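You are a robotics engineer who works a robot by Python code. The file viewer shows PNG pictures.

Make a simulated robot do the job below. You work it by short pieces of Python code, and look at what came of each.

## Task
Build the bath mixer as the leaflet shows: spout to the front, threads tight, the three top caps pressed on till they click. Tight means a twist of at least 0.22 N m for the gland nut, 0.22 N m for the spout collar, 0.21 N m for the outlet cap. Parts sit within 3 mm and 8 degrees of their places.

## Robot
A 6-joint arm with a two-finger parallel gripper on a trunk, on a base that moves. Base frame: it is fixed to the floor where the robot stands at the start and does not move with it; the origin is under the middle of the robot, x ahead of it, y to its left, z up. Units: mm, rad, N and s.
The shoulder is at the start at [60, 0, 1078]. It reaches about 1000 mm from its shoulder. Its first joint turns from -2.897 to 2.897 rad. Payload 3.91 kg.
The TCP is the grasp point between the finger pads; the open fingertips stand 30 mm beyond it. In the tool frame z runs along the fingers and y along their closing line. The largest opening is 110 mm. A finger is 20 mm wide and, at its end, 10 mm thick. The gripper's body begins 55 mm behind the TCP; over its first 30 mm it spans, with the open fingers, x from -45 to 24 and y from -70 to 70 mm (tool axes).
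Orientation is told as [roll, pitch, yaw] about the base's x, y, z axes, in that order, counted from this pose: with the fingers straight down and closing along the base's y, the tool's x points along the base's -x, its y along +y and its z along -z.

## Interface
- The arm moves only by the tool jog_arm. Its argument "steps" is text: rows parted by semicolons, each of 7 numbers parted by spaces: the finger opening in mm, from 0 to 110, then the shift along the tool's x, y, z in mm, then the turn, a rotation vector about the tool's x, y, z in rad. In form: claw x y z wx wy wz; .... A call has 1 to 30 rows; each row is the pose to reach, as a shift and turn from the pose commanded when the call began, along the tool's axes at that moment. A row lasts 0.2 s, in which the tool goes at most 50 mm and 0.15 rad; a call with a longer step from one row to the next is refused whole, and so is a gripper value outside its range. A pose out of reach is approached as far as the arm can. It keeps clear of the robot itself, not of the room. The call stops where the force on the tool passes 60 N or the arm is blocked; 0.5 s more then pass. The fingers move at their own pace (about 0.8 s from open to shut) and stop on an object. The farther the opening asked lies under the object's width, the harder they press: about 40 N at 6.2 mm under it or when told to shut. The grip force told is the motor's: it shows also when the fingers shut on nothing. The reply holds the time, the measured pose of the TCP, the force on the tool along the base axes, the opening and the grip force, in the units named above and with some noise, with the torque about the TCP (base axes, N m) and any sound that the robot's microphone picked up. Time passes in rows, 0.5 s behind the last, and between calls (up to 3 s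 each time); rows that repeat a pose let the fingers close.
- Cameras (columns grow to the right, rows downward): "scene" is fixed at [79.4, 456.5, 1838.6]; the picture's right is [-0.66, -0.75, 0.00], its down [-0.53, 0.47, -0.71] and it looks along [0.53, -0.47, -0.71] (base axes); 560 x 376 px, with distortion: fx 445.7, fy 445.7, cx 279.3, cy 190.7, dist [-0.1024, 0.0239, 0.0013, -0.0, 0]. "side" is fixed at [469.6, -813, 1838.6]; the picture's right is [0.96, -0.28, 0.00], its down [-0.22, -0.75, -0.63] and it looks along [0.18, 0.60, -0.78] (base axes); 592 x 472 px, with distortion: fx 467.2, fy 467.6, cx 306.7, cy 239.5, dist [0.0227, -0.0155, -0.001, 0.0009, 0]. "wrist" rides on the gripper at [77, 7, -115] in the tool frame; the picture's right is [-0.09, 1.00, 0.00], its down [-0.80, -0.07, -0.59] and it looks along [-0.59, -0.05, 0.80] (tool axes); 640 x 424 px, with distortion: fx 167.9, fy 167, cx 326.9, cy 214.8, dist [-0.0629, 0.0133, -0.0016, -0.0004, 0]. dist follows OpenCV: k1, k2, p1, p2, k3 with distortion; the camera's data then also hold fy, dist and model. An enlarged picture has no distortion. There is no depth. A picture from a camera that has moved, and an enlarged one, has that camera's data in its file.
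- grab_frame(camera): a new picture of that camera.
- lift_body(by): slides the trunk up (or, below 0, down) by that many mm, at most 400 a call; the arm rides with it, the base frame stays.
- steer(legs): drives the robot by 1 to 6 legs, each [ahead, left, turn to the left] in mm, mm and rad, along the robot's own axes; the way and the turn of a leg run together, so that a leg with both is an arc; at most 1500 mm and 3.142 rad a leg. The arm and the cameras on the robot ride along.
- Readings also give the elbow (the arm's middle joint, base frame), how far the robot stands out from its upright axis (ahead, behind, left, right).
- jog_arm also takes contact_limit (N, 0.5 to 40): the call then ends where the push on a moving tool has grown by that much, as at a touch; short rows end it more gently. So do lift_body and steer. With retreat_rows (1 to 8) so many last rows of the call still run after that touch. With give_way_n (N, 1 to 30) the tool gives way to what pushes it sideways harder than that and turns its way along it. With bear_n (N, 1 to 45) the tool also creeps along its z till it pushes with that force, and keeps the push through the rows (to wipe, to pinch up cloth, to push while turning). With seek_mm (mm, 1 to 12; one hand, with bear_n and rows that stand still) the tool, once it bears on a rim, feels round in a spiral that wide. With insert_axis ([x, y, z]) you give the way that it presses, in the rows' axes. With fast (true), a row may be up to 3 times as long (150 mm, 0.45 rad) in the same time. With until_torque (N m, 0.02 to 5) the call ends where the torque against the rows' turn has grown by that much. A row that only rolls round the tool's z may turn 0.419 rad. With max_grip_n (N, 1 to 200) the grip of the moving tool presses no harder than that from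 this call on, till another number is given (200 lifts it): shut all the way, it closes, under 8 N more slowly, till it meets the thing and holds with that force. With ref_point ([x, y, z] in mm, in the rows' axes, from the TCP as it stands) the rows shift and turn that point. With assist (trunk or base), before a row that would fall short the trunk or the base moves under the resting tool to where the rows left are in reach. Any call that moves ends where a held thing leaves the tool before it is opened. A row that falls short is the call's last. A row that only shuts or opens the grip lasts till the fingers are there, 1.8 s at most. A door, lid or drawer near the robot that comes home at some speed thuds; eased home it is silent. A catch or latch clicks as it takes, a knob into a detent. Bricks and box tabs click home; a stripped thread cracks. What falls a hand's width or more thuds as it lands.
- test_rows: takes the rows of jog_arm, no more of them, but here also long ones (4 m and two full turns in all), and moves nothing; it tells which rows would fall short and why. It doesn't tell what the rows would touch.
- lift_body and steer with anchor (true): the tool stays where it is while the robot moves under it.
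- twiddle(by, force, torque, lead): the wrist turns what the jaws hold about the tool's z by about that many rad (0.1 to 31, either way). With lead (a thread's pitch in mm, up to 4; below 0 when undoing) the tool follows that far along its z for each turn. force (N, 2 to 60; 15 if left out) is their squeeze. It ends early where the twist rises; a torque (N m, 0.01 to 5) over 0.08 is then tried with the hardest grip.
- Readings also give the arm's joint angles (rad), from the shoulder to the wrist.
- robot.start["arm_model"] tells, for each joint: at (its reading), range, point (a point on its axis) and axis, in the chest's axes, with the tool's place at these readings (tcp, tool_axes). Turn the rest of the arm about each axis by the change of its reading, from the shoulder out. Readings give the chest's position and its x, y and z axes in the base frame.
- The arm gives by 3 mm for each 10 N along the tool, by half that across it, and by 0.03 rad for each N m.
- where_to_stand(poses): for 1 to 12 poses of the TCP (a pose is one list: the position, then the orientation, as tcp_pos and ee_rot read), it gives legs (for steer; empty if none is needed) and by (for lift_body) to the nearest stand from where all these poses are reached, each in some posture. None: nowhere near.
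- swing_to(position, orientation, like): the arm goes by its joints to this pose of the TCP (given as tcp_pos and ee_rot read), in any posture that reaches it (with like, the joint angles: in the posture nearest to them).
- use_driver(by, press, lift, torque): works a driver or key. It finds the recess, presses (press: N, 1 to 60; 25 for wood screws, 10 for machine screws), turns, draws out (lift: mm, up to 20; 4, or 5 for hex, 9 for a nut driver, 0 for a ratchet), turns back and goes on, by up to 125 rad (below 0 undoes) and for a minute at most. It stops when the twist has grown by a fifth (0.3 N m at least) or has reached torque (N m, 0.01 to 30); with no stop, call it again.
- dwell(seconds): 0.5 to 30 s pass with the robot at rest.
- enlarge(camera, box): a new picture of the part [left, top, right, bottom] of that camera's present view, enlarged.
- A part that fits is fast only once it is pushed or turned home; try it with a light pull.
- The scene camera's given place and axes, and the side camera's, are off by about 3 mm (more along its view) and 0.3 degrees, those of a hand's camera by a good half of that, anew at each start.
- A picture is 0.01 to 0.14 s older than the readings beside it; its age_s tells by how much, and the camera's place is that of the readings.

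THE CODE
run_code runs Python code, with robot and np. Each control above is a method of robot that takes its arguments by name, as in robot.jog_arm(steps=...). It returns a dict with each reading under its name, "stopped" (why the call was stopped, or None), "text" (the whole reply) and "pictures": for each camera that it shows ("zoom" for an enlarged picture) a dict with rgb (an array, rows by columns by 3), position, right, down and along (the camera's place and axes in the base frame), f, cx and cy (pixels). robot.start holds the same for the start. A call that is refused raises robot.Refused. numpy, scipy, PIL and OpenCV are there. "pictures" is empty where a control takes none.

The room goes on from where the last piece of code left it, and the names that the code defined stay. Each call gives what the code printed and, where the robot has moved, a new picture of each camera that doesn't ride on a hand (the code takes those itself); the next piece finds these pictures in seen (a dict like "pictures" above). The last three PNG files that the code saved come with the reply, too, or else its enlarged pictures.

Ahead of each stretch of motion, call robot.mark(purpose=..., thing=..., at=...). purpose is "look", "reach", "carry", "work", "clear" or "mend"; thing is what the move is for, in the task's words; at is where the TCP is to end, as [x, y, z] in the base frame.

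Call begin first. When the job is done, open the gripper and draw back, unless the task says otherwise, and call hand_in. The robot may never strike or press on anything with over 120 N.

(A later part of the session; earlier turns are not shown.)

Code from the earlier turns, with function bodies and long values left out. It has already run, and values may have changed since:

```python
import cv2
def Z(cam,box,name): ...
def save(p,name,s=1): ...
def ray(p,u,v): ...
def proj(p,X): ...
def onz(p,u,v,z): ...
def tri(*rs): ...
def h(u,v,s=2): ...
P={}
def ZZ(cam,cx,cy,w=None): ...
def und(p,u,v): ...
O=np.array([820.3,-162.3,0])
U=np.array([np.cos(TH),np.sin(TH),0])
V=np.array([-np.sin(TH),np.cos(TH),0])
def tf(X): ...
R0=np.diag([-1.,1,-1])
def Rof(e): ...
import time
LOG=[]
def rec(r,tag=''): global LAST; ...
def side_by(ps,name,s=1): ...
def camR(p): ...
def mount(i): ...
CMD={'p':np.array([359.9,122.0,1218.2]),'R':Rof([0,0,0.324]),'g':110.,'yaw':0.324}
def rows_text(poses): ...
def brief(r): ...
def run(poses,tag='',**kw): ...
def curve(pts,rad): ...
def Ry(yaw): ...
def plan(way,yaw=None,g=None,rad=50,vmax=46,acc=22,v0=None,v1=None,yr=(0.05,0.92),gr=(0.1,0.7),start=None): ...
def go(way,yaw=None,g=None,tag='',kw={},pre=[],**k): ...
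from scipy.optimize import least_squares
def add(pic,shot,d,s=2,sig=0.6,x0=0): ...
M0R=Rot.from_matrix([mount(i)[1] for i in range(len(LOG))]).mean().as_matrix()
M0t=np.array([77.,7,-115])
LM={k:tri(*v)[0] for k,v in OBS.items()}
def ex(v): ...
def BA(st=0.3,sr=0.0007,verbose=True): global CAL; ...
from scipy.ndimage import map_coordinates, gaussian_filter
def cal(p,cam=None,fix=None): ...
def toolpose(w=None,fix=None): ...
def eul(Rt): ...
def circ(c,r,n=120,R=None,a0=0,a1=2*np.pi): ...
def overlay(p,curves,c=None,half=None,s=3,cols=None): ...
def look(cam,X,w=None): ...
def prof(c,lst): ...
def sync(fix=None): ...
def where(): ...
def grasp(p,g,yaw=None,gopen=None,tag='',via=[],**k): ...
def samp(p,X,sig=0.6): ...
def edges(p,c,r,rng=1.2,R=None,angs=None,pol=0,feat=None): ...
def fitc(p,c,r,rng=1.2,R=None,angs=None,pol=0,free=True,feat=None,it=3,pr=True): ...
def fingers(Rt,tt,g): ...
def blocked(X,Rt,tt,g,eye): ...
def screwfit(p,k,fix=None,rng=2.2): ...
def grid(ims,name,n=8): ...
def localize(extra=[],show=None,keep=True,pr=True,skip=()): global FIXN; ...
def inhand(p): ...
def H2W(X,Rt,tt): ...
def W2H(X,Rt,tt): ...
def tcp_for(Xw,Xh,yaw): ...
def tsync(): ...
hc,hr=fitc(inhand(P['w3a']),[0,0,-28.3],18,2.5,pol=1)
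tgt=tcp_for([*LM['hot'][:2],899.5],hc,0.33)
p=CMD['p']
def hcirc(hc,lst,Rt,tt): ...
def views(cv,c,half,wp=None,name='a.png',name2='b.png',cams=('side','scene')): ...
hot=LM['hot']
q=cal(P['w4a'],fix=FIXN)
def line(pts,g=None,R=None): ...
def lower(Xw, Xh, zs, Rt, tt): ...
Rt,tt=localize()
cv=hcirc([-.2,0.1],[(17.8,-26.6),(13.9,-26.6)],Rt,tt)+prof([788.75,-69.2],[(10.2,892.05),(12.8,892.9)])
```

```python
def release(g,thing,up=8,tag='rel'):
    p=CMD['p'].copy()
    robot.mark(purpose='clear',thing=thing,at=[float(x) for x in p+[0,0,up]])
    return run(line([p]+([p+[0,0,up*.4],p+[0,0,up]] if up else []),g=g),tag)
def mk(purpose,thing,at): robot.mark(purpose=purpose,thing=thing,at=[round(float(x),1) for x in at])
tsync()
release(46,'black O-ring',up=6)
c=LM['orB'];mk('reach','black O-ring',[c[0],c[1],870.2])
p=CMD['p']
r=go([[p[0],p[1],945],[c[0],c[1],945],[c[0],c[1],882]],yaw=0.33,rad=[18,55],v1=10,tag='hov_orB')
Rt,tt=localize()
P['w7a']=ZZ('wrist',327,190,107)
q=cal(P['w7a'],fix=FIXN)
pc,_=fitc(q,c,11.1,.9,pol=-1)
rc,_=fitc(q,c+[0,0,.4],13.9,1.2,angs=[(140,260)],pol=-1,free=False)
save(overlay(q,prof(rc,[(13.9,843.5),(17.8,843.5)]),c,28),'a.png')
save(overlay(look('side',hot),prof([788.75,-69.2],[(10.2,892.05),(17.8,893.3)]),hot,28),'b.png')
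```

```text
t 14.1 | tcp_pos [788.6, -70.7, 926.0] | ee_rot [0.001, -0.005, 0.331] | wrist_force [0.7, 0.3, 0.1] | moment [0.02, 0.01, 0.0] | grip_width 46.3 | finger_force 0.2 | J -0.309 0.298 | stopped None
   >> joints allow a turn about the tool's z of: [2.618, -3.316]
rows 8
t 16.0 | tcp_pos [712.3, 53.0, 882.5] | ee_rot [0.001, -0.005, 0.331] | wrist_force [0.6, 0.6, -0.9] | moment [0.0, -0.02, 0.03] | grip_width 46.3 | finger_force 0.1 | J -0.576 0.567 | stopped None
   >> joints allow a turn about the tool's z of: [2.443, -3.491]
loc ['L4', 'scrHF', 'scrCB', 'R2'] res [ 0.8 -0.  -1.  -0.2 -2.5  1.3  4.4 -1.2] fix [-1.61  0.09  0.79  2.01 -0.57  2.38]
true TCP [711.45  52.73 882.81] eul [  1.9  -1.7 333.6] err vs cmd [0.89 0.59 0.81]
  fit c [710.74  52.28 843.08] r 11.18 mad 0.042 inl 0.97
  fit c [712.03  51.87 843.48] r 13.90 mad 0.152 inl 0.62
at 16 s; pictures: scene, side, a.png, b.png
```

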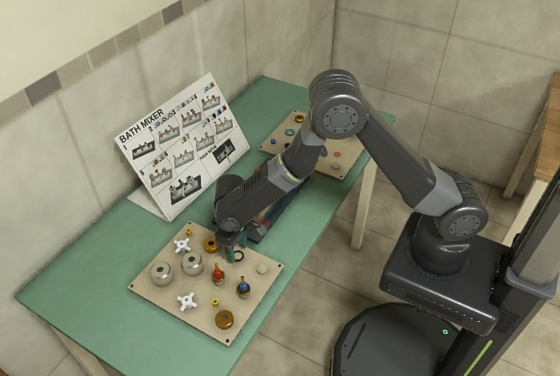

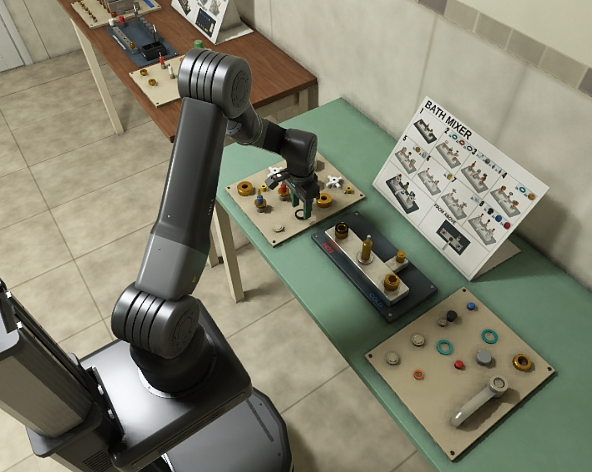

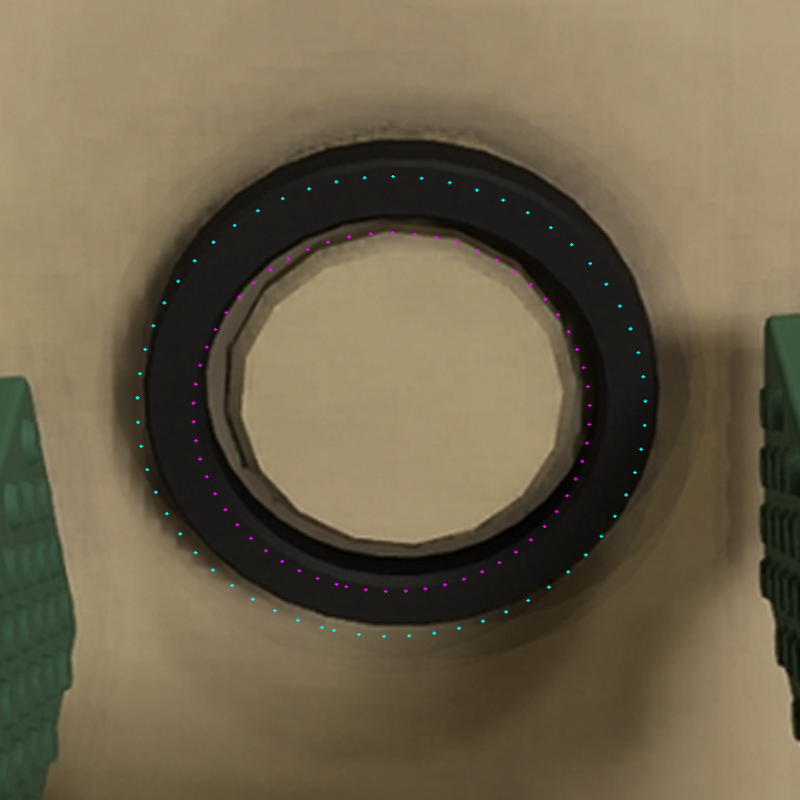

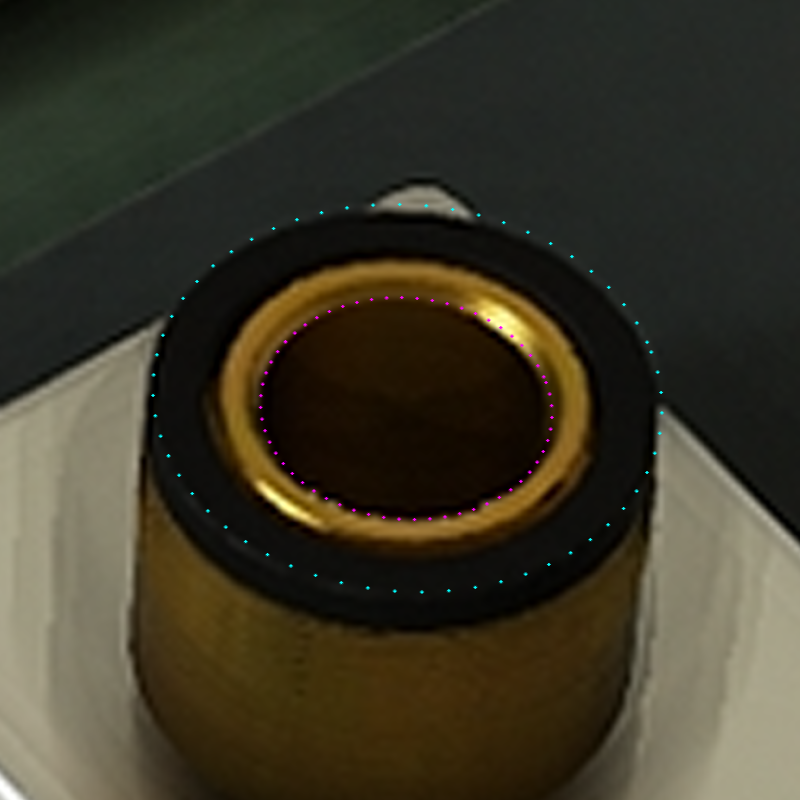

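```python
def TW(u,v,z): return O+U*u+V*v+np.array([0,0,z])
def grasp2(Xw,z,g,Rt,tt,tag='',Xh=(0,0,-29),fr=(.35,.7,.92,1),**kw):
    ps=lower(Xw,Xh,[tt[2]+(z-tt[2])*f for f in fr],Rt,tt)
    ps.append((g,ps[-1][1],ps[-1][2]))
    return run(ps,tag,**kw)
tsync()
r=grasp2(pc,869.9,33.5,Rt,tt,'grasp_orB')
Rt,tt=localize()
P['w8a']=ZZ('wrist',327,195,107)
def oring_inhand(p):
    q=inhand(p)
    a,_=fitc(q,[0,0,-28.3],18.6,2.5,pol=1,angs=[(-50,50),(130,230)])
    return a
hc=oring_inhand(P['w8a']);oring_inhand(P['w3a'])
save(P['w8a'],'c.png',1.5)
assert 34<r['grip_width']<36.5 and r['finger_force']>6
tsync();cold=LM['cold']
tgt=tcp_for([*cold[:2],899.0],hc,0.33)
mk('carry','black O-ring',[tgt[0],tgt[1],920.3])
p=CMD['p']
r=go([[p[0],p[1],950],TW(-70,0,950),[tgt[0],tgt[1],950],tgt],yaw=0.33,rad=[55,70,22],v0=10,v1=10,tag='orB_cold')
Rt,tt=localize()
P['w9a']=ZZ('wrist',327,195,107)
q=cal(P['w9a'],fix=FIXN)
cc,_=fitc(q,[*cold[:2],892.05],10.2,1.2,angs=[(-80,120)],pol=1)
fitc(inhand(P['w9a']),[0,0,-26.6],13.9,.7,angs=[(-50,50)],free=False)
cv=hcirc([hc[0]-.4,hc[1]],[(17.8,-26.6),(13.9,-26.6)],Rt,tt)+prof(cc,[(10.2,892.05),(12.8,892.9)])
views(cv,cold+[0,0,4],25,P['w9a'])
```

```text
xy corr [-0.73 -0.52]
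t 17.5 | tcp_pos [712.0, 50.7, 868.6] | ee_rot [-0.001, -0.003, 0.331] | wrist_force [-0.2, 0.1, -1.1] | moment [0.0, 0.02, 0.01] | grip_width 35.3 | finger_force 8.5 | J -0.576 0.567 | stopped None
   >> joints allow a turn about the tool's z of: [2.443, -3.491]
  rej R2 [4.53 0.42 0.22]
loc ['L4', 'scrHF', 'scrCB'] res [ 0.4 -0.1 -0.7  0.2  0.2 -0.1] fix [-0.3   0.3   0.19  0.64  1.58  1.77]
true TCP [710.82  51.6  869.73] eul [  0.5  -1.8 333.8] err vs cmd [ 0.11 -0.61 -0.17]
  fit c [  1.71  -0.01 -28.3 ] r 19.16 mad 0.085 inl 0.85
  fit c [  0.23   0.02 -28.3 ] r 18.93 mad 0.068 inl 0.91
rows 14
t 21.3 | tcp_pos [850.5, -259.1, 926.6] | ee_rot [-0.002, -0.005, 0.327] | wrist_force [-0.1, 0.8, 0.2] | moment [0.01, -0.02, -0.03] | grip_width 35.3 | finger_force 8.6 | J 0.072 -0.072 | stopped None
   >> joints allow a turn about the tool's z of: [2.967, -2.793]
loc ['scrCF', 'scrHF', 'scrHB', 'L3', 'R3'] res [-0.   0.4 -0.  -0.   1.7  0.5 -0.9 -0.9 -0.3 -0.5] fix [-0.88  1.03  0.47  3.46  1.21  0.62]
true TCP [ 849.17 -258.83  926.72] eul [ -1.7  -1.7 325.5] err vs cmd [-1.53 -0.56 -0.58]
  fit c [ 852.76 -258.05  892.05] r 10.14 mad 0.016 inl 0.97
  fit c [ -0.27   0.41 -26.6 ] r 13.90 mad 0.029 inl 1.00
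at 21 s; pictures: scene, side, c.png, a.png, b.png
```

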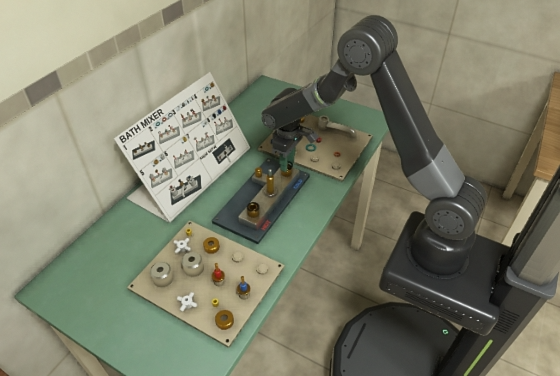

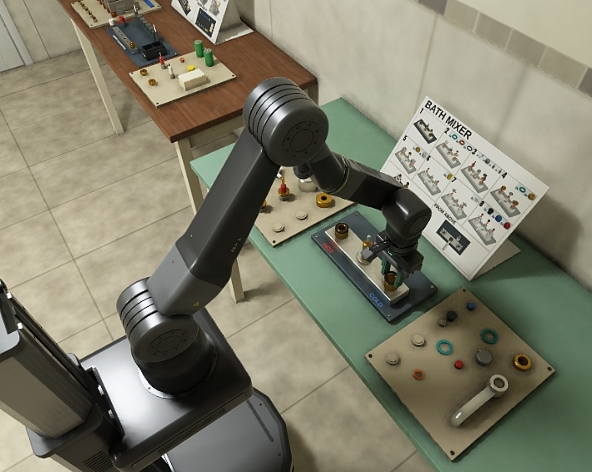

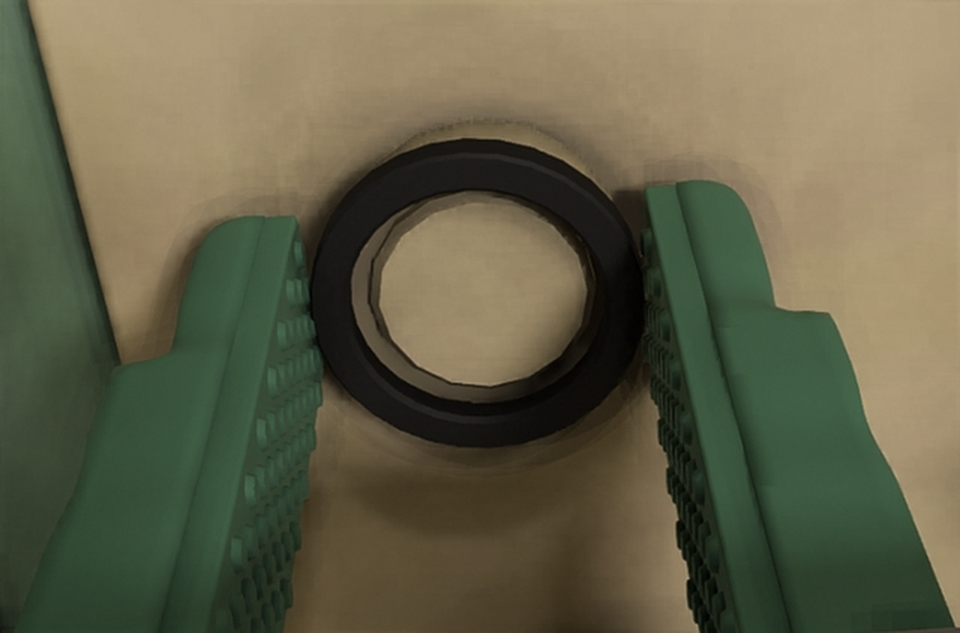

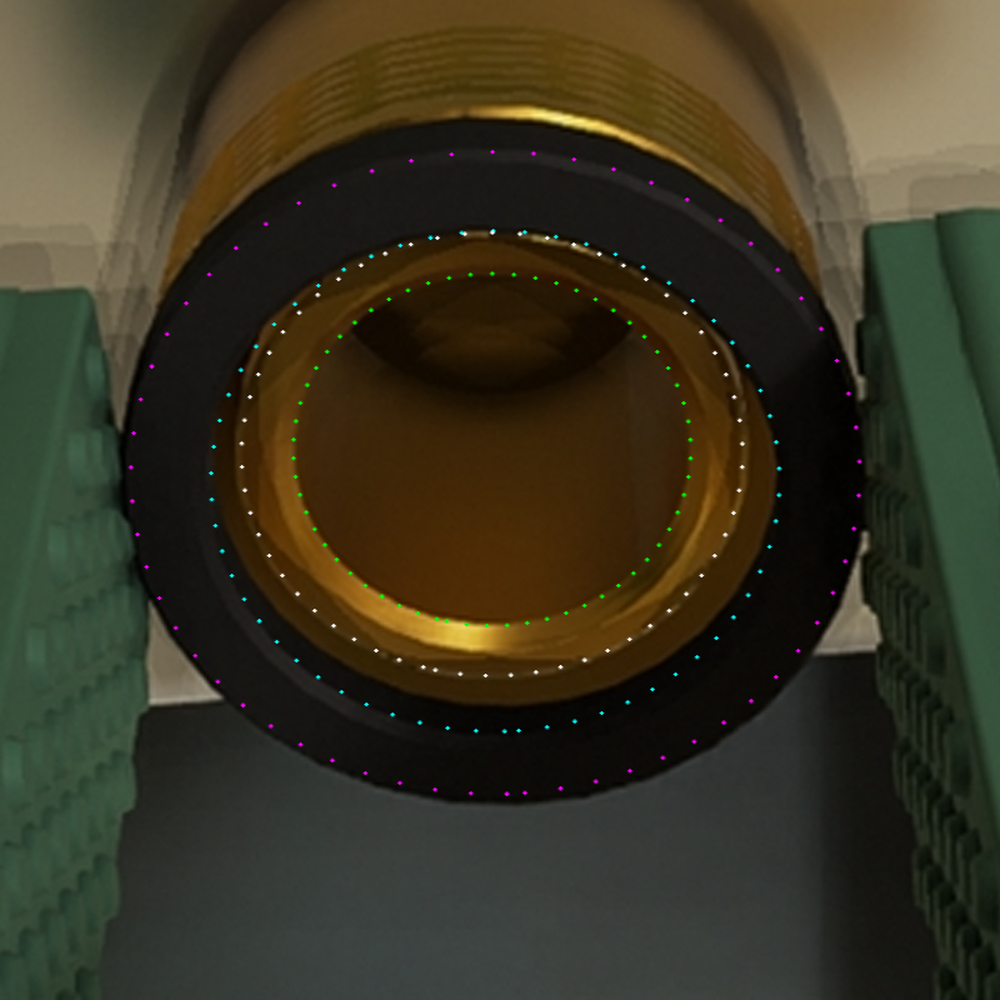

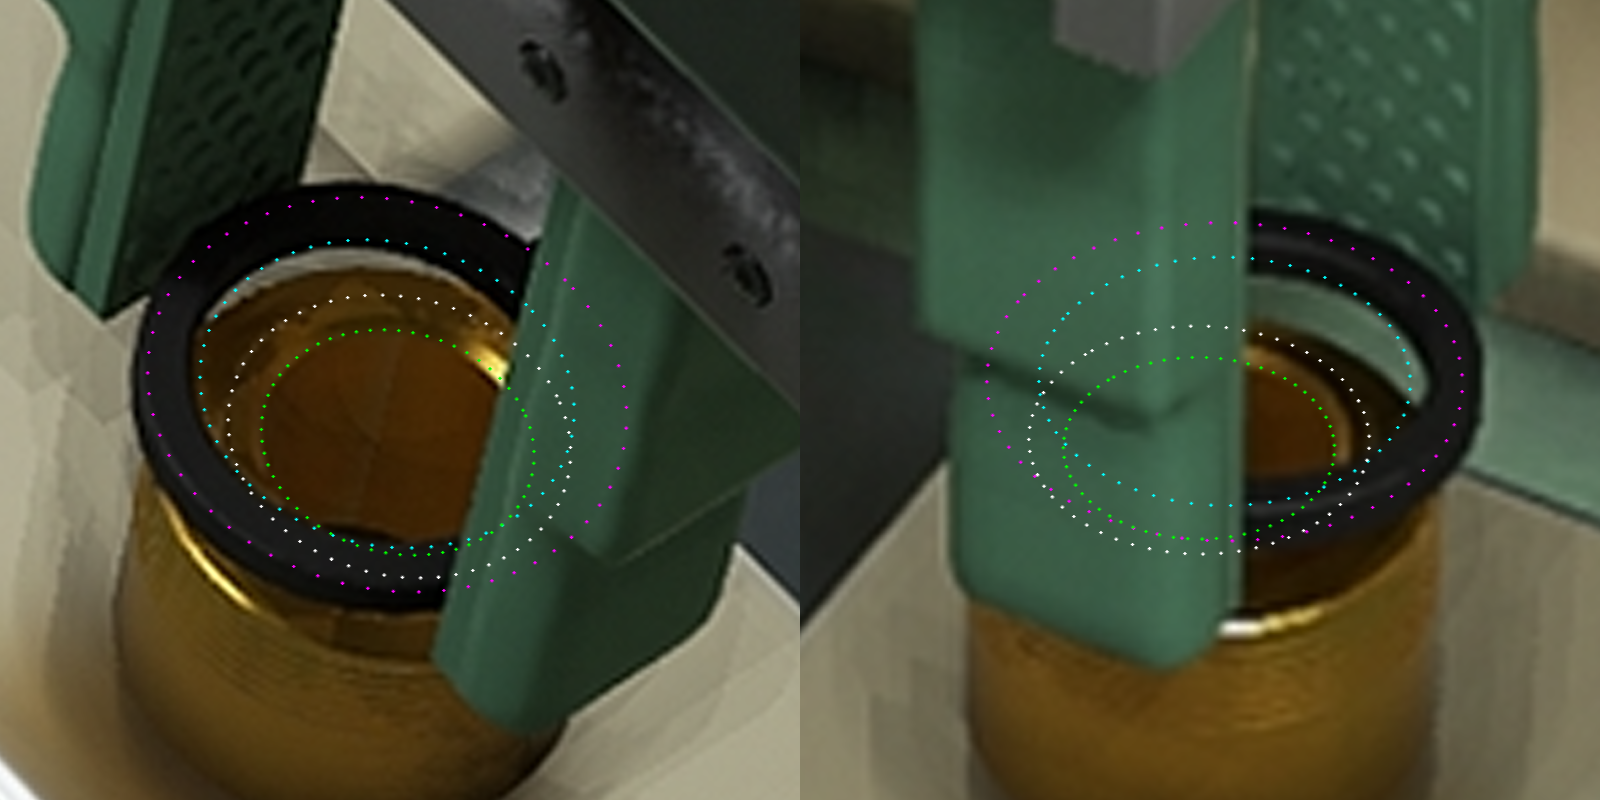

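```python
from scipy.spatial import ConvexHull
def blockedv(X,Rt,tt,g,eye):
    d=eye-X;d/=np.linalg.norm(d,axis=1)[:,None]
    L=min(260,np.linalg.norm(eye-X.mean(0))-15)
    s=np.r_[np.arange(0,60,1.),np.arange(60,L,3.)]
    q=(X[:,None]+s[None,:,None]*d[:,None]-tt)@Rt
    x,y,z=q[...,0],q[...,1],q[...,2];ay=abs(y)
    return (((z<-52)&(z>-100)&(x<23)&(x>-46)&(ay<58))|((z<-100)&(x*x+y*y<42**2))|((z<30.5)&(z>-55)&(abs(x)<11)&(ay>g/2-.6)&(ay<g/2+np.where(z>8,11.5,17))))[:,:].any(1)
def sil(p,c,outer,holes=(),R=None,n=144):
    R=np.eye(3) if R is None else R
    Xs=[];Ns=[]
    if outer:
        X=np.concatenate([circ(c+R@[0,0,z],r,n,R)[:-1] for r,z in outer]);uv=proj(p,X)
        v=ConvexHull(uv).vertices
        for i in range(len(v)):
            a,b=v[i],v[(i+1)%len(v)];t=uv[b]-uv[a];L=np.linalg.norm(t);m=max(1,int(L/3))
            for k in range(m):
                f=(k+.5)/m;Xs.append(X[a]*(1-f)+X[b]*f);Ns.append(np.array([t[1],-t[0]])/L)
    for hole in holes:
        cs=[circ(c+R@[0,0,z],r,n,R) for r,z in hole];us=[proj(p,x).astype(np.float32) for x in cs]
        for i,(X,uv) in enumerate(zip(cs,us)):
            for k in range(n-1):
                if all(cv2.pointPolygonTest(us[j],tuple(map(float,uv[k])),False)>=0 for j in range(len(us)) if j!=i):
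                    t=uv[k+1]-uv[k-1 if k else -2];Xs.append(X[k]);Ns.append(np.array([t[1],-t[0]])/np.linalg.norm(t))
    return np.array(Xs),np.array(Ns,float)
def sampuv(p,uv,sig=.6):
    key='_g%.1f'%sig
    if key not in p: p[key]=gaussian_filter(p['rgb'].astype(float),(sig,sig,0))
    return np.stack([map_coordinates(p[key][:,:,k],[uv[...,1],uv[...,0]],order=1,mode='nearest') for k in range(3)],-1)
def mvfit(pics,c,outer,holes=(),hand=None,R=None,rngs=(1.6,1.0,.6,.5),prior=(3,3,3),show=None,half=25,zmask=None,dr=True,wts=None):
    c=np.array(c,float);c0=c.copy();drr=0
    for rng in rngs:
        A=[];b=[];W=[];dbg=[]
        for ip,p in enumerate(pics):
            X,N=sil(p,c,[(r+drr,z) for r,z in outer],holes,R)
            if hand is not None: m=~blockedv(X,*hand,p['position']);X,N=X[m],N[m]
            if zmask is not None: m=zmask(X-c);X,N=X[m],N[m]
            if len(X)<5: dbg.append((X,X));continue
            uv=proj(p,X);k=p['f']/((c-p['position'])@p['along'])
            s=np.linspace(-rng,rng,41)*k
            I=np.log(sampuv(p,uv[:,None]+s[None,:,None]*N[:,None])+12)
            G=np.linalg.norm(np.gradient(gaussian_filter(I,(0,1,0)),axis=1),axis=2)/(s[1]-s[0])
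            i=G[:,1:-1].argmax(1)+1;g=G[np.arange(len(i)),i];ok=(i>1)&(i<39)
            J=np.stack([((proj(p,X+e*.1)-uv)*N).sum(1)/.1 for e in np.eye(3)],1)/k
            Rm=np.eye(3) if R is None else R
            loc=(X-c)@Rm;rad=np.linalg.norm(loc[:,:2],axis=1);isout=rad>(max([r for hh in holes for r,z in hh])+.05 if holes else 0)
            er=(loc*[1,1,0]/rad[:,None])@Rm.T
            J=np.c_[J,(J*er).sum(1)*isout*dr]
            w=np.sqrt(np.clip(g/.1,0,1))*ok*(wts[ip] if wts else 1)*np.sqrt(100/max(len(X),100))
            A.append(J);b.append(s[i]/k);W.append(w);dbg.append((X,s[i]/k))
        A=np.concatenate(A);b=np.concatenate(b);W=np.concatenate(W)
        so=least_squares(lambda x:np.r_[W*(A@x-b)/.15,(c+x[:3]-c0)/prior*3,(drr+x[3])/.15],np.zeros(4),loss='cauchy')
        c=c+so.x[:3];drr+=so.x[3]
    print('  mv c',c.round(2),'dr %.2f'%drr,'inl %.2f'%((abs(A@so.x-b)<.2)[W>.02].mean()))
    if show: side_by([overlay(p,[np.repeat(d[0],2,0)[::1]] if len(d[0]) else [],c+[0,0,np.mean([z for r,z in outer]) if outer else 0],half,cols=[(255,0,255)]) for p,d in zip(pics,dbg)],show,2/len(pics) if len(pics)>2 else 1)
    return c
def three(c,cams=('wrist','side','scene'),w=None):
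    out=[]
    for k in cams:
        p=look(k,c,w);out.append(cal(p,fix=CAL['shot'].get(len(LOG)-1)) if k=='wrist' else cal(p))
    return out
ORING=[(17.3,0),(18,.6),(18,2.9),(17.3,3.5)];ORH=[[(13.7,.2),(13.7,3.3)]]
ps=three(cold+[0,0,5])
c=mvfit(ps,H2W([.6,0,-29.3],Rt,tt),ORING,ORH,hand=(Rt,tt,35.3),show='a.png')
print(W2H(c,Rt,tt))
for p in ps[1:]: fitc(p,cc,10.14,.8,angs=[(-100,20)] if p['cam']=='scene' else [(40,200)],free=False,pol=1)
```

```text
mv c [ 849.14 -258.75  899.53] dr 0.04 inl 0.50
[ -0.04   0.14 -27.19]
  fit c [ 852.72 -258.08  892.05] r 10.14 mad 0.030 inl 0.82
  fit c [ 852.7  -257.79  892.05] r 10.14 mad 0.139 inl 0.70
at 21 s; pictures: a.png
```

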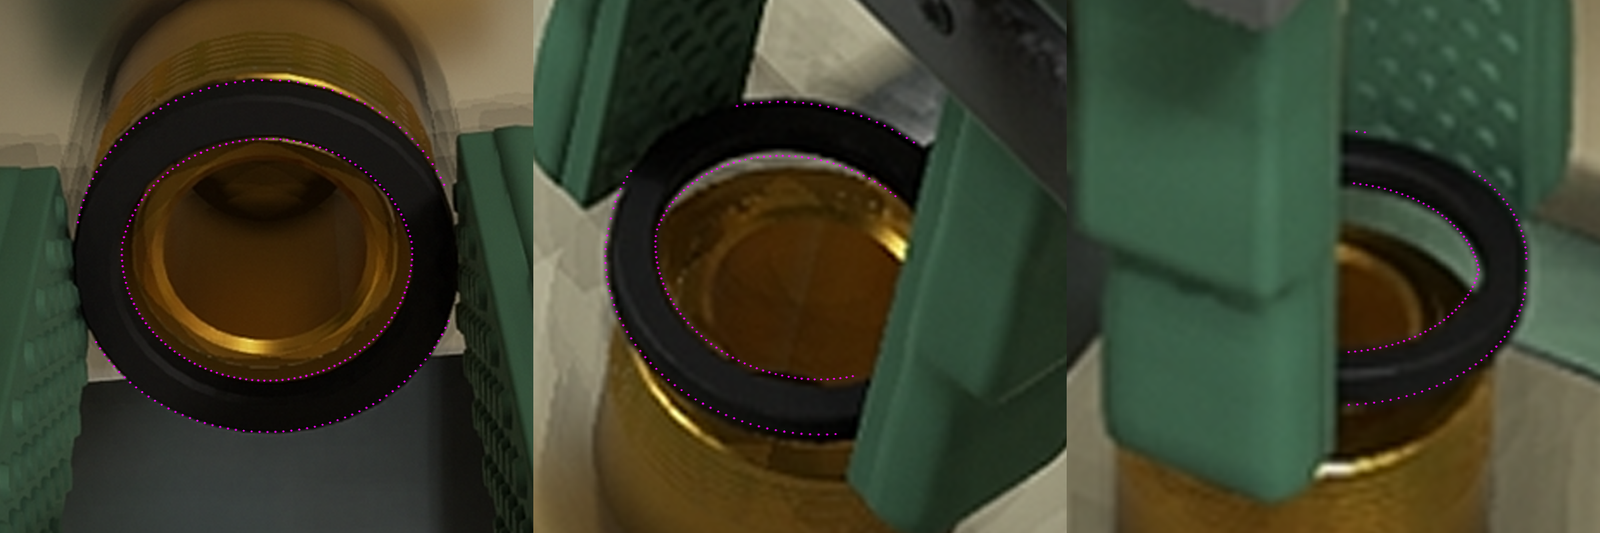

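```python
tsync()
hc=np.array([0.1,0.12,-27.5])
r=run(lower([852.74,-258.05],hc,[925.5,923.8,922,920.5,919.3,918.2],Rt,tt),'orB_set',contact_limit=4)
Rt,tt=localize()
ps=three(cold)
c=mvfit(ps,H2W([.1,0,-27.5],Rt,tt),ORING,ORH,hand=(Rt,tt,35.3),show='a.png');print(W2H(c,Rt,tt))
```

```text
xy corr [3.46 0.67]
t 23.3 | tcp_pos [852.5, -258.3, 920.0] | ee_rot [-0.002, -0.003, 0.327] | wrist_force [0.6, 0.1, 0.9] | moment [0.0, -0.02, 0.01] | grip_width 35.3 | finger_force 11.3 | J 0.07 -0.07 | stopped stopped in row 6: the force on the tool changed by as much as was asked; the commanded pose now lies on the row's line, as far along as the tool got
   >> joints allow a turn about the tool's z of: [2.967, -2.793]
   >> stopped in row 6: the force on the tool changed by as much as was asked; the commanded pose now lies on the row's line, as far along as the tool got
loc ['scrCF', 'scrHF', 'scrHB', 'L3', 'R3'] res [-0.1  0.3  0.  -0.   2.   0.5 -1.3 -0.5 -0.1 -0.4] fix [-0.1   0.87  0.58  1.92  1.05  2.01]
true TCP [ 851.71 -257.4   920.22] eul [ -2.5  -0.3 326. ] err vs cmd [-0.91  0.77  2.02]
  mv c [ 851.64 -257.32  893.  ] dr 0.04 inl 0.48
[ -0.05   0.17 -27.22]
at 23 s; pictures: scene, side, a.png
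```

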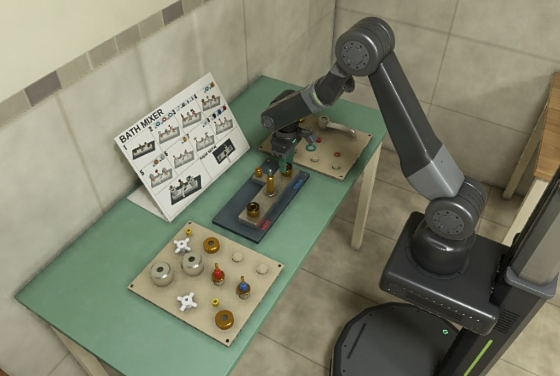

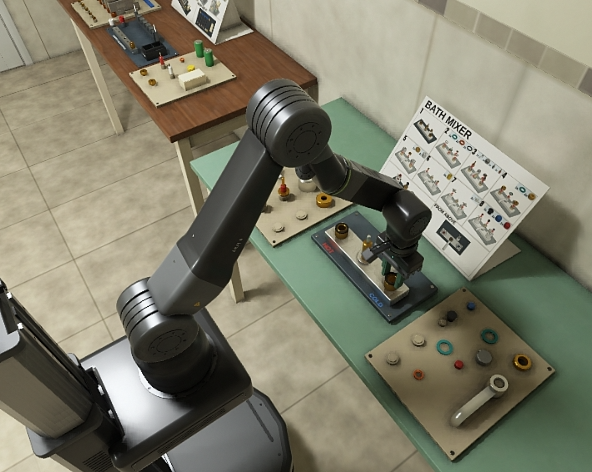

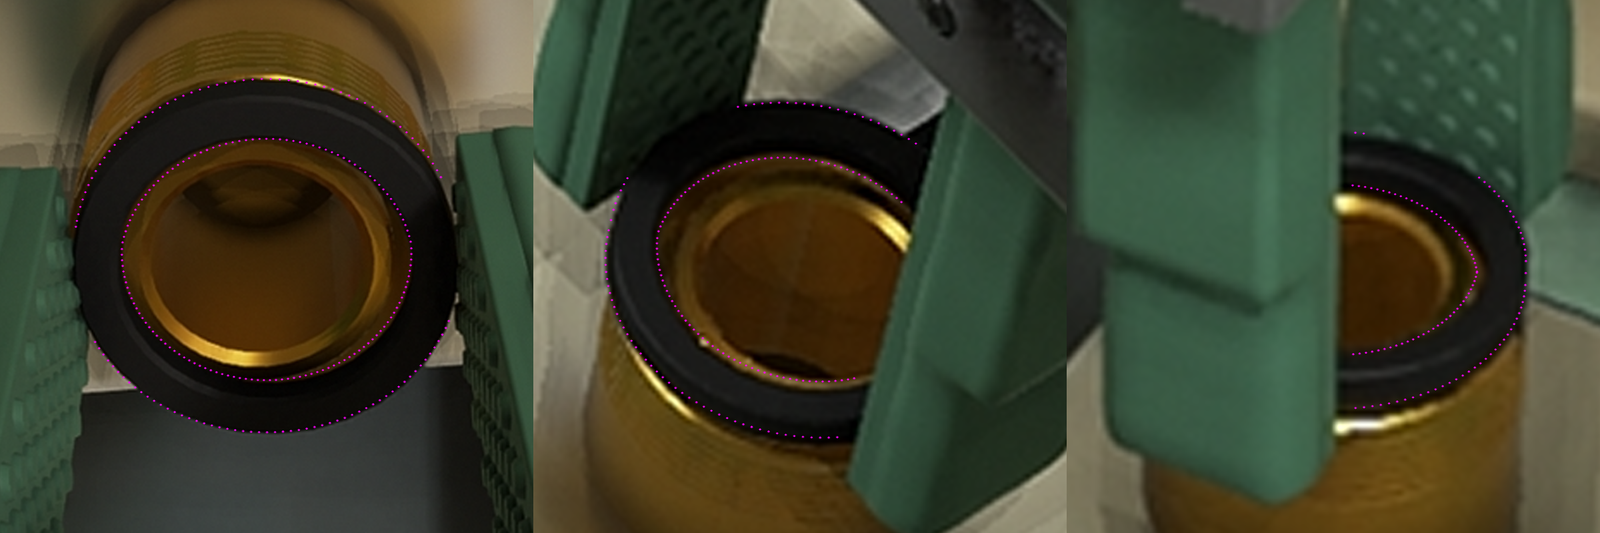

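```python
tsync()
r=run(lower([852.74,-258.05],[-.05,.17,-27.2],[920.3,920.2],Rt,tt),'orB_nudge')
Rt,tt=localize()
ps=three(cold)
c=mvfit(ps,H2W([.1,0,-27.5],Rt,tt),ORING,ORH,hand=(Rt,tt,35.3),show='a.png');print(W2H(c,Rt,tt))
```

```text
xy corr [ 1.1  -0.73]
t 23.8 | tcp_pos [854.7, -258.4, 920.4] | ee_rot [-0.002, -0.003, 0.327] | wrist_force [-0.2, -0.3, 0.1] | moment [-0.03, 0.0, 0.01] | grip_width 35.3 | finger_force 11.3 | J 0.072 -0.072 | stopped None
   >> joints allow a turn about the tool's z of: [2.967, -2.793]
loc ['scrCF', 'scrHF', 'scrHB', 'L3', 'R3'] res [-0.1  0.4 -0.   0.1  2.5  0.3 -1.  -1.  -0.3 -0.4] fix [-0.86  1.04  0.36  3.33  0.25 -0.07]
true TCP [ 853.83 -257.91  920.19] eul [ -2.   -0.2 325.5] err vs cmd [ 1.02  0.22 -0.01]
  mv c [ 854.04 -257.73  892.34] dr 0.25 inl 0.47
[  0.25   0.16 -27.85]
at 24 s; pictures: scene, side, a.png
```

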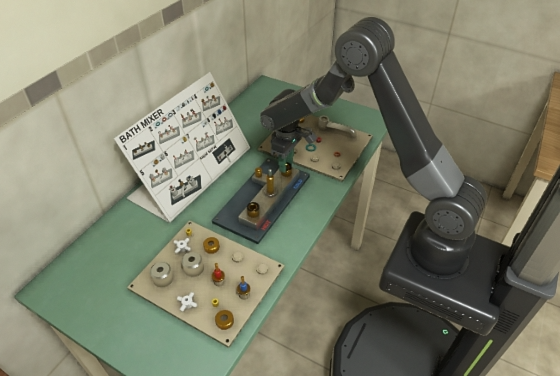

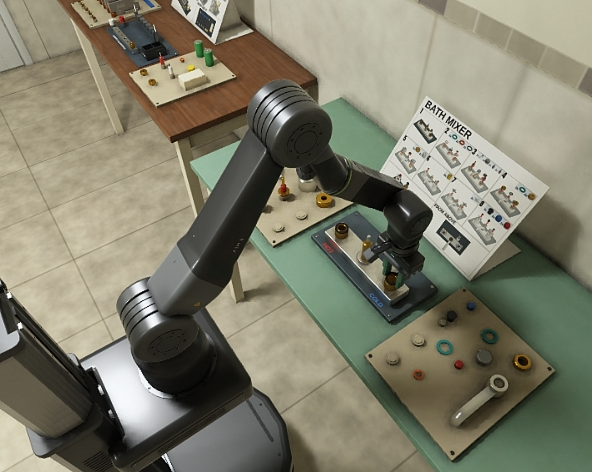

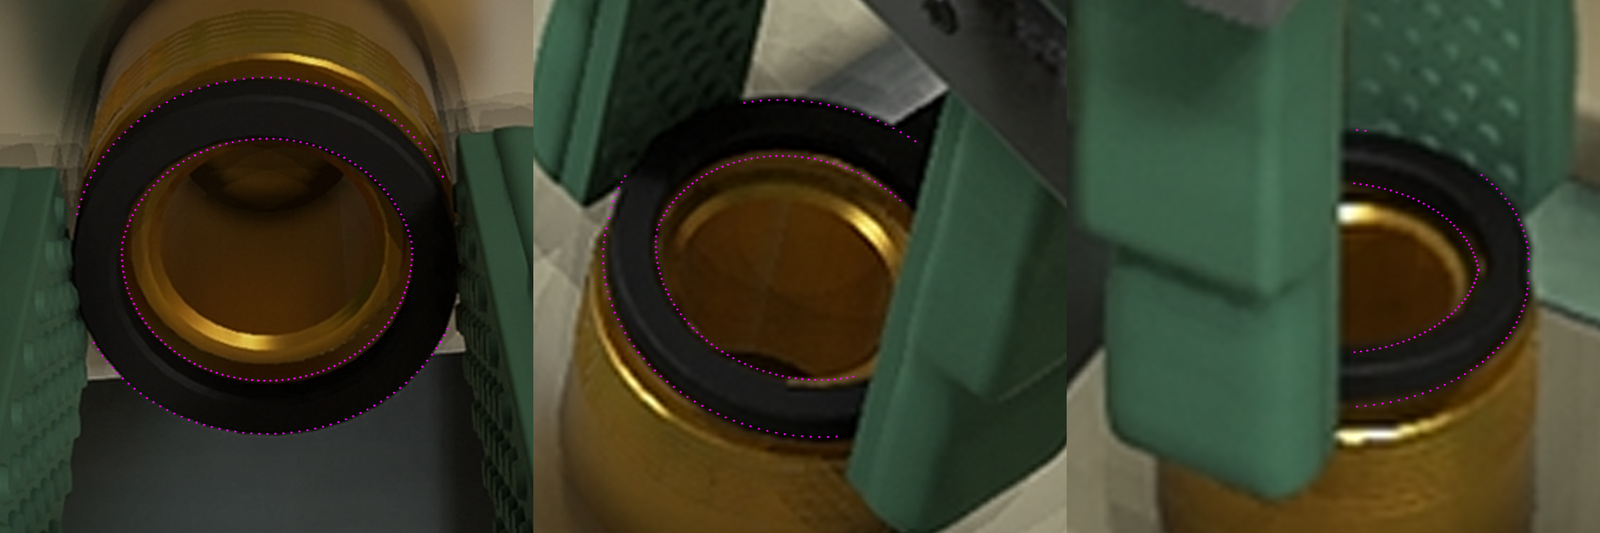

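```python
tsync()
p=CMD['p']+[-.9,-.35,-.2]
r=run(line([p,p]),'orB_nudge2')
Rt,tt=localize()
off=H2W([.1,.16,-27.5],Rt,tt)[:2]-[852.74,-258.05];print(off)
if np.linalg.norm(off)<.85:
    release(46,'black O-ring',up=6)
    Rt,tt=localize()
    ps=three(cold)
    c=mvfit(ps,[852.74,-258.05,890],ORING,ORH,hand=(Rt,tt,46),show='a.png')
```

```text
t 24.4 | tcp_pos [853.9, -260.2, 920.0] | ee_rot [-0.001, -0.003, 0.325] | wrist_force [1.3, 0.5, 3.0] | moment [0.07, -0.04, -0.01] | grip_width 35.3 | finger_force 11.5 | J 0.073 -0.073 | stopped None
   >> joints allow a turn about the tool's z of: [2.967, -2.793]
loc ['scrCF', 'scrHF', 'scrHB', 'L3', 'R3'] res [ 0.1  0.7  0.1  0.   1.8  0.3 -1.1 -1.  -0.4 -0.6] fix [-0.26  1.19  0.58  3.84 -0.71  1.04]
true TCP [ 852.79 -258.52  919.97] eul [ -0.9  -1.  325.3] err vs cmd [-0.14 -0.26 -0.02]
[ 0.13 -0.3 ]
t 25.8 | tcp_pos [853.0, -259.7, 925.5] | ee_rot [-0.001, -0.003, 0.325] | wrist_force [0.4, 0.2, 0.1] | moment [-0.01, -0.03, 0.0] | grip_width 46.4 | finger_force 0.1 | J 0.073 -0.073 | stopped None
   >> joints allow a turn about the tool's z of: [2.967, -2.793]
loc ['scrCF', 'scrHF', 'scrHB', 'L3', 'R3'] res [-0.1  0.2 -0.   0.2  1.5  0.3 -0.8 -0.8 -0.1 -0.4] fix [-0.26  1.51 -0.23  3.6   1.24  1.62]
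true TCP [ 852.59 -258.72  925.9 ] eul [ -0.7  -0.2 325.2] err vs cmd [-0.34 -0.45 -0.1 ]
  mv c [ 853.56 -258.37  889.67] dr 0.10 inl 0.52
at 26 s; pictures: scene, side, a.png
```

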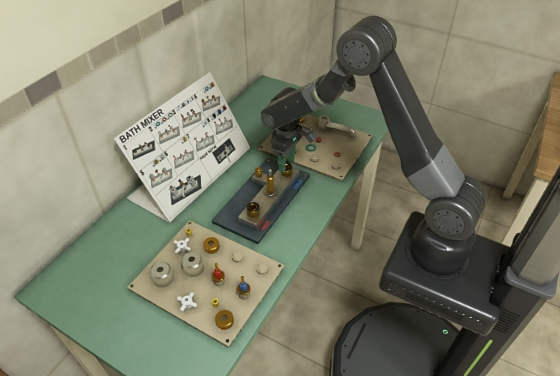

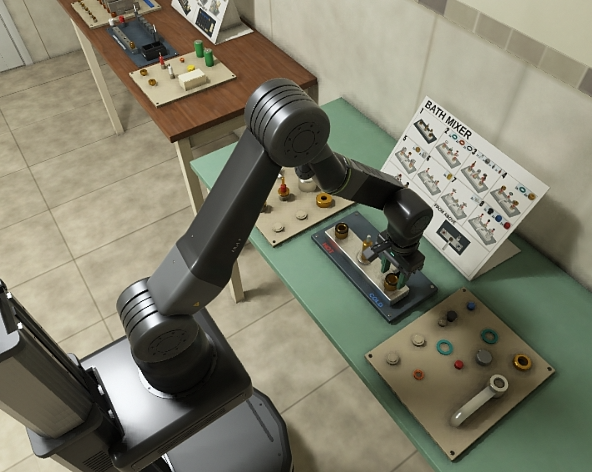

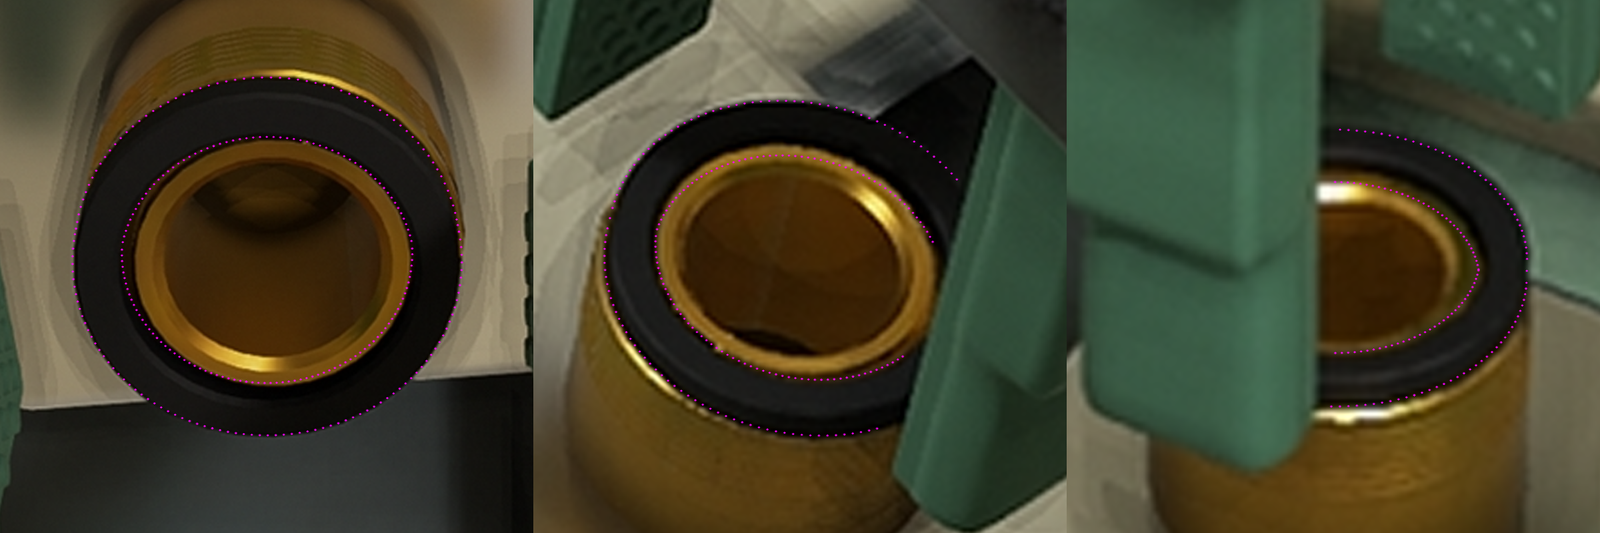

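```python
t0=time.time();BA(.8,.002,verbose=False);print(time.time()-t0)
for k in('scene','side','wrist','mount'): print(k,CAL[k])
print({k:LM[k].round(2) for k in['hot','cold','pin','out','tealA','tealB','orange','R1','scrHF']})
Rt,tt=toolpose(fix=CAL['shot'][len(LOG)-1]);print(tt)
ZT=LM['R1'][2]-.8;print('tray',ZT)
TEAL=[(16.7,0),(17,.3),(17,2.9),(16.7,3.2)];TEH=[[(11.8,0.1),(11.8,3.1)]]
ps=three(LM['tealA']);c=mvfit(ps,[*LM['tealA'][:2],ZT],TEAL,TEH,show='a.png',hand=(Rt,tt,46))
ORG=[(10.2,0),(10.5,.3),(10.5,2.9),(10.2,3.2)];ORGH=[[(6.3,0.1),(6.3,3.1)]]
ps=three(LM['orange']);c=mvfit(ps,[*LM['orange'][:2],ZT],ORG,ORGH,show='b.png',half=16,hand=(Rt,tt,46))
o=LM['out'];ps=three(o,cams=('side','scene'))
side_by([overlay(p,prof(o,[(5,o[2]),(11,o[2]-3),(11,864)]),o-[0,0,8],22) for p in [cal(P['sideM']),ps[1]]],'c.png')
```

```text
16.578224897384644
scene [ 0.99 -0.83 -2.98 -0.29  1.05  2.96]
side [ 1.22  0.05  0.89  1.11  2.42 -0.28]
wrist [-0.83 -0.27 -0.25  1.41  3.46  0.57]
mount [ 0.09  0.07 -0.08  0.66  0.01 -1.9 ]
{'hot': array([789.1 , -69.96, 892.77]), 'cold': array([ 853.28, -258.65,  892.82]), 'pin': array([ 821.51, -164.3 ,  956.94]), 'out': array([ 909.16, -189.67,  886.67]), 'tealA': array([ 917.9 , -435.34,  835.3 ]), 'tealB': array([1032.63, -439.6 ,  835.3 ]), 'orange': array([ 831.5 , -478.82,  835.19]), 'R1': array([ 745.32, -406.54,  832.48]), 'scrHF': array([732.03, -34.07, 836.73])}
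[ 853.28 -259.72  925.67]
tray 831.6842881029551
  mv c [ 918.22 -435.46  831.81] dr 1.44 inl 0.61
  mv c [ 831.82 -479.19  831.58] dr 0.52 inl 0.44
at 26 s; pictures: a.png, b.png, c.png
```

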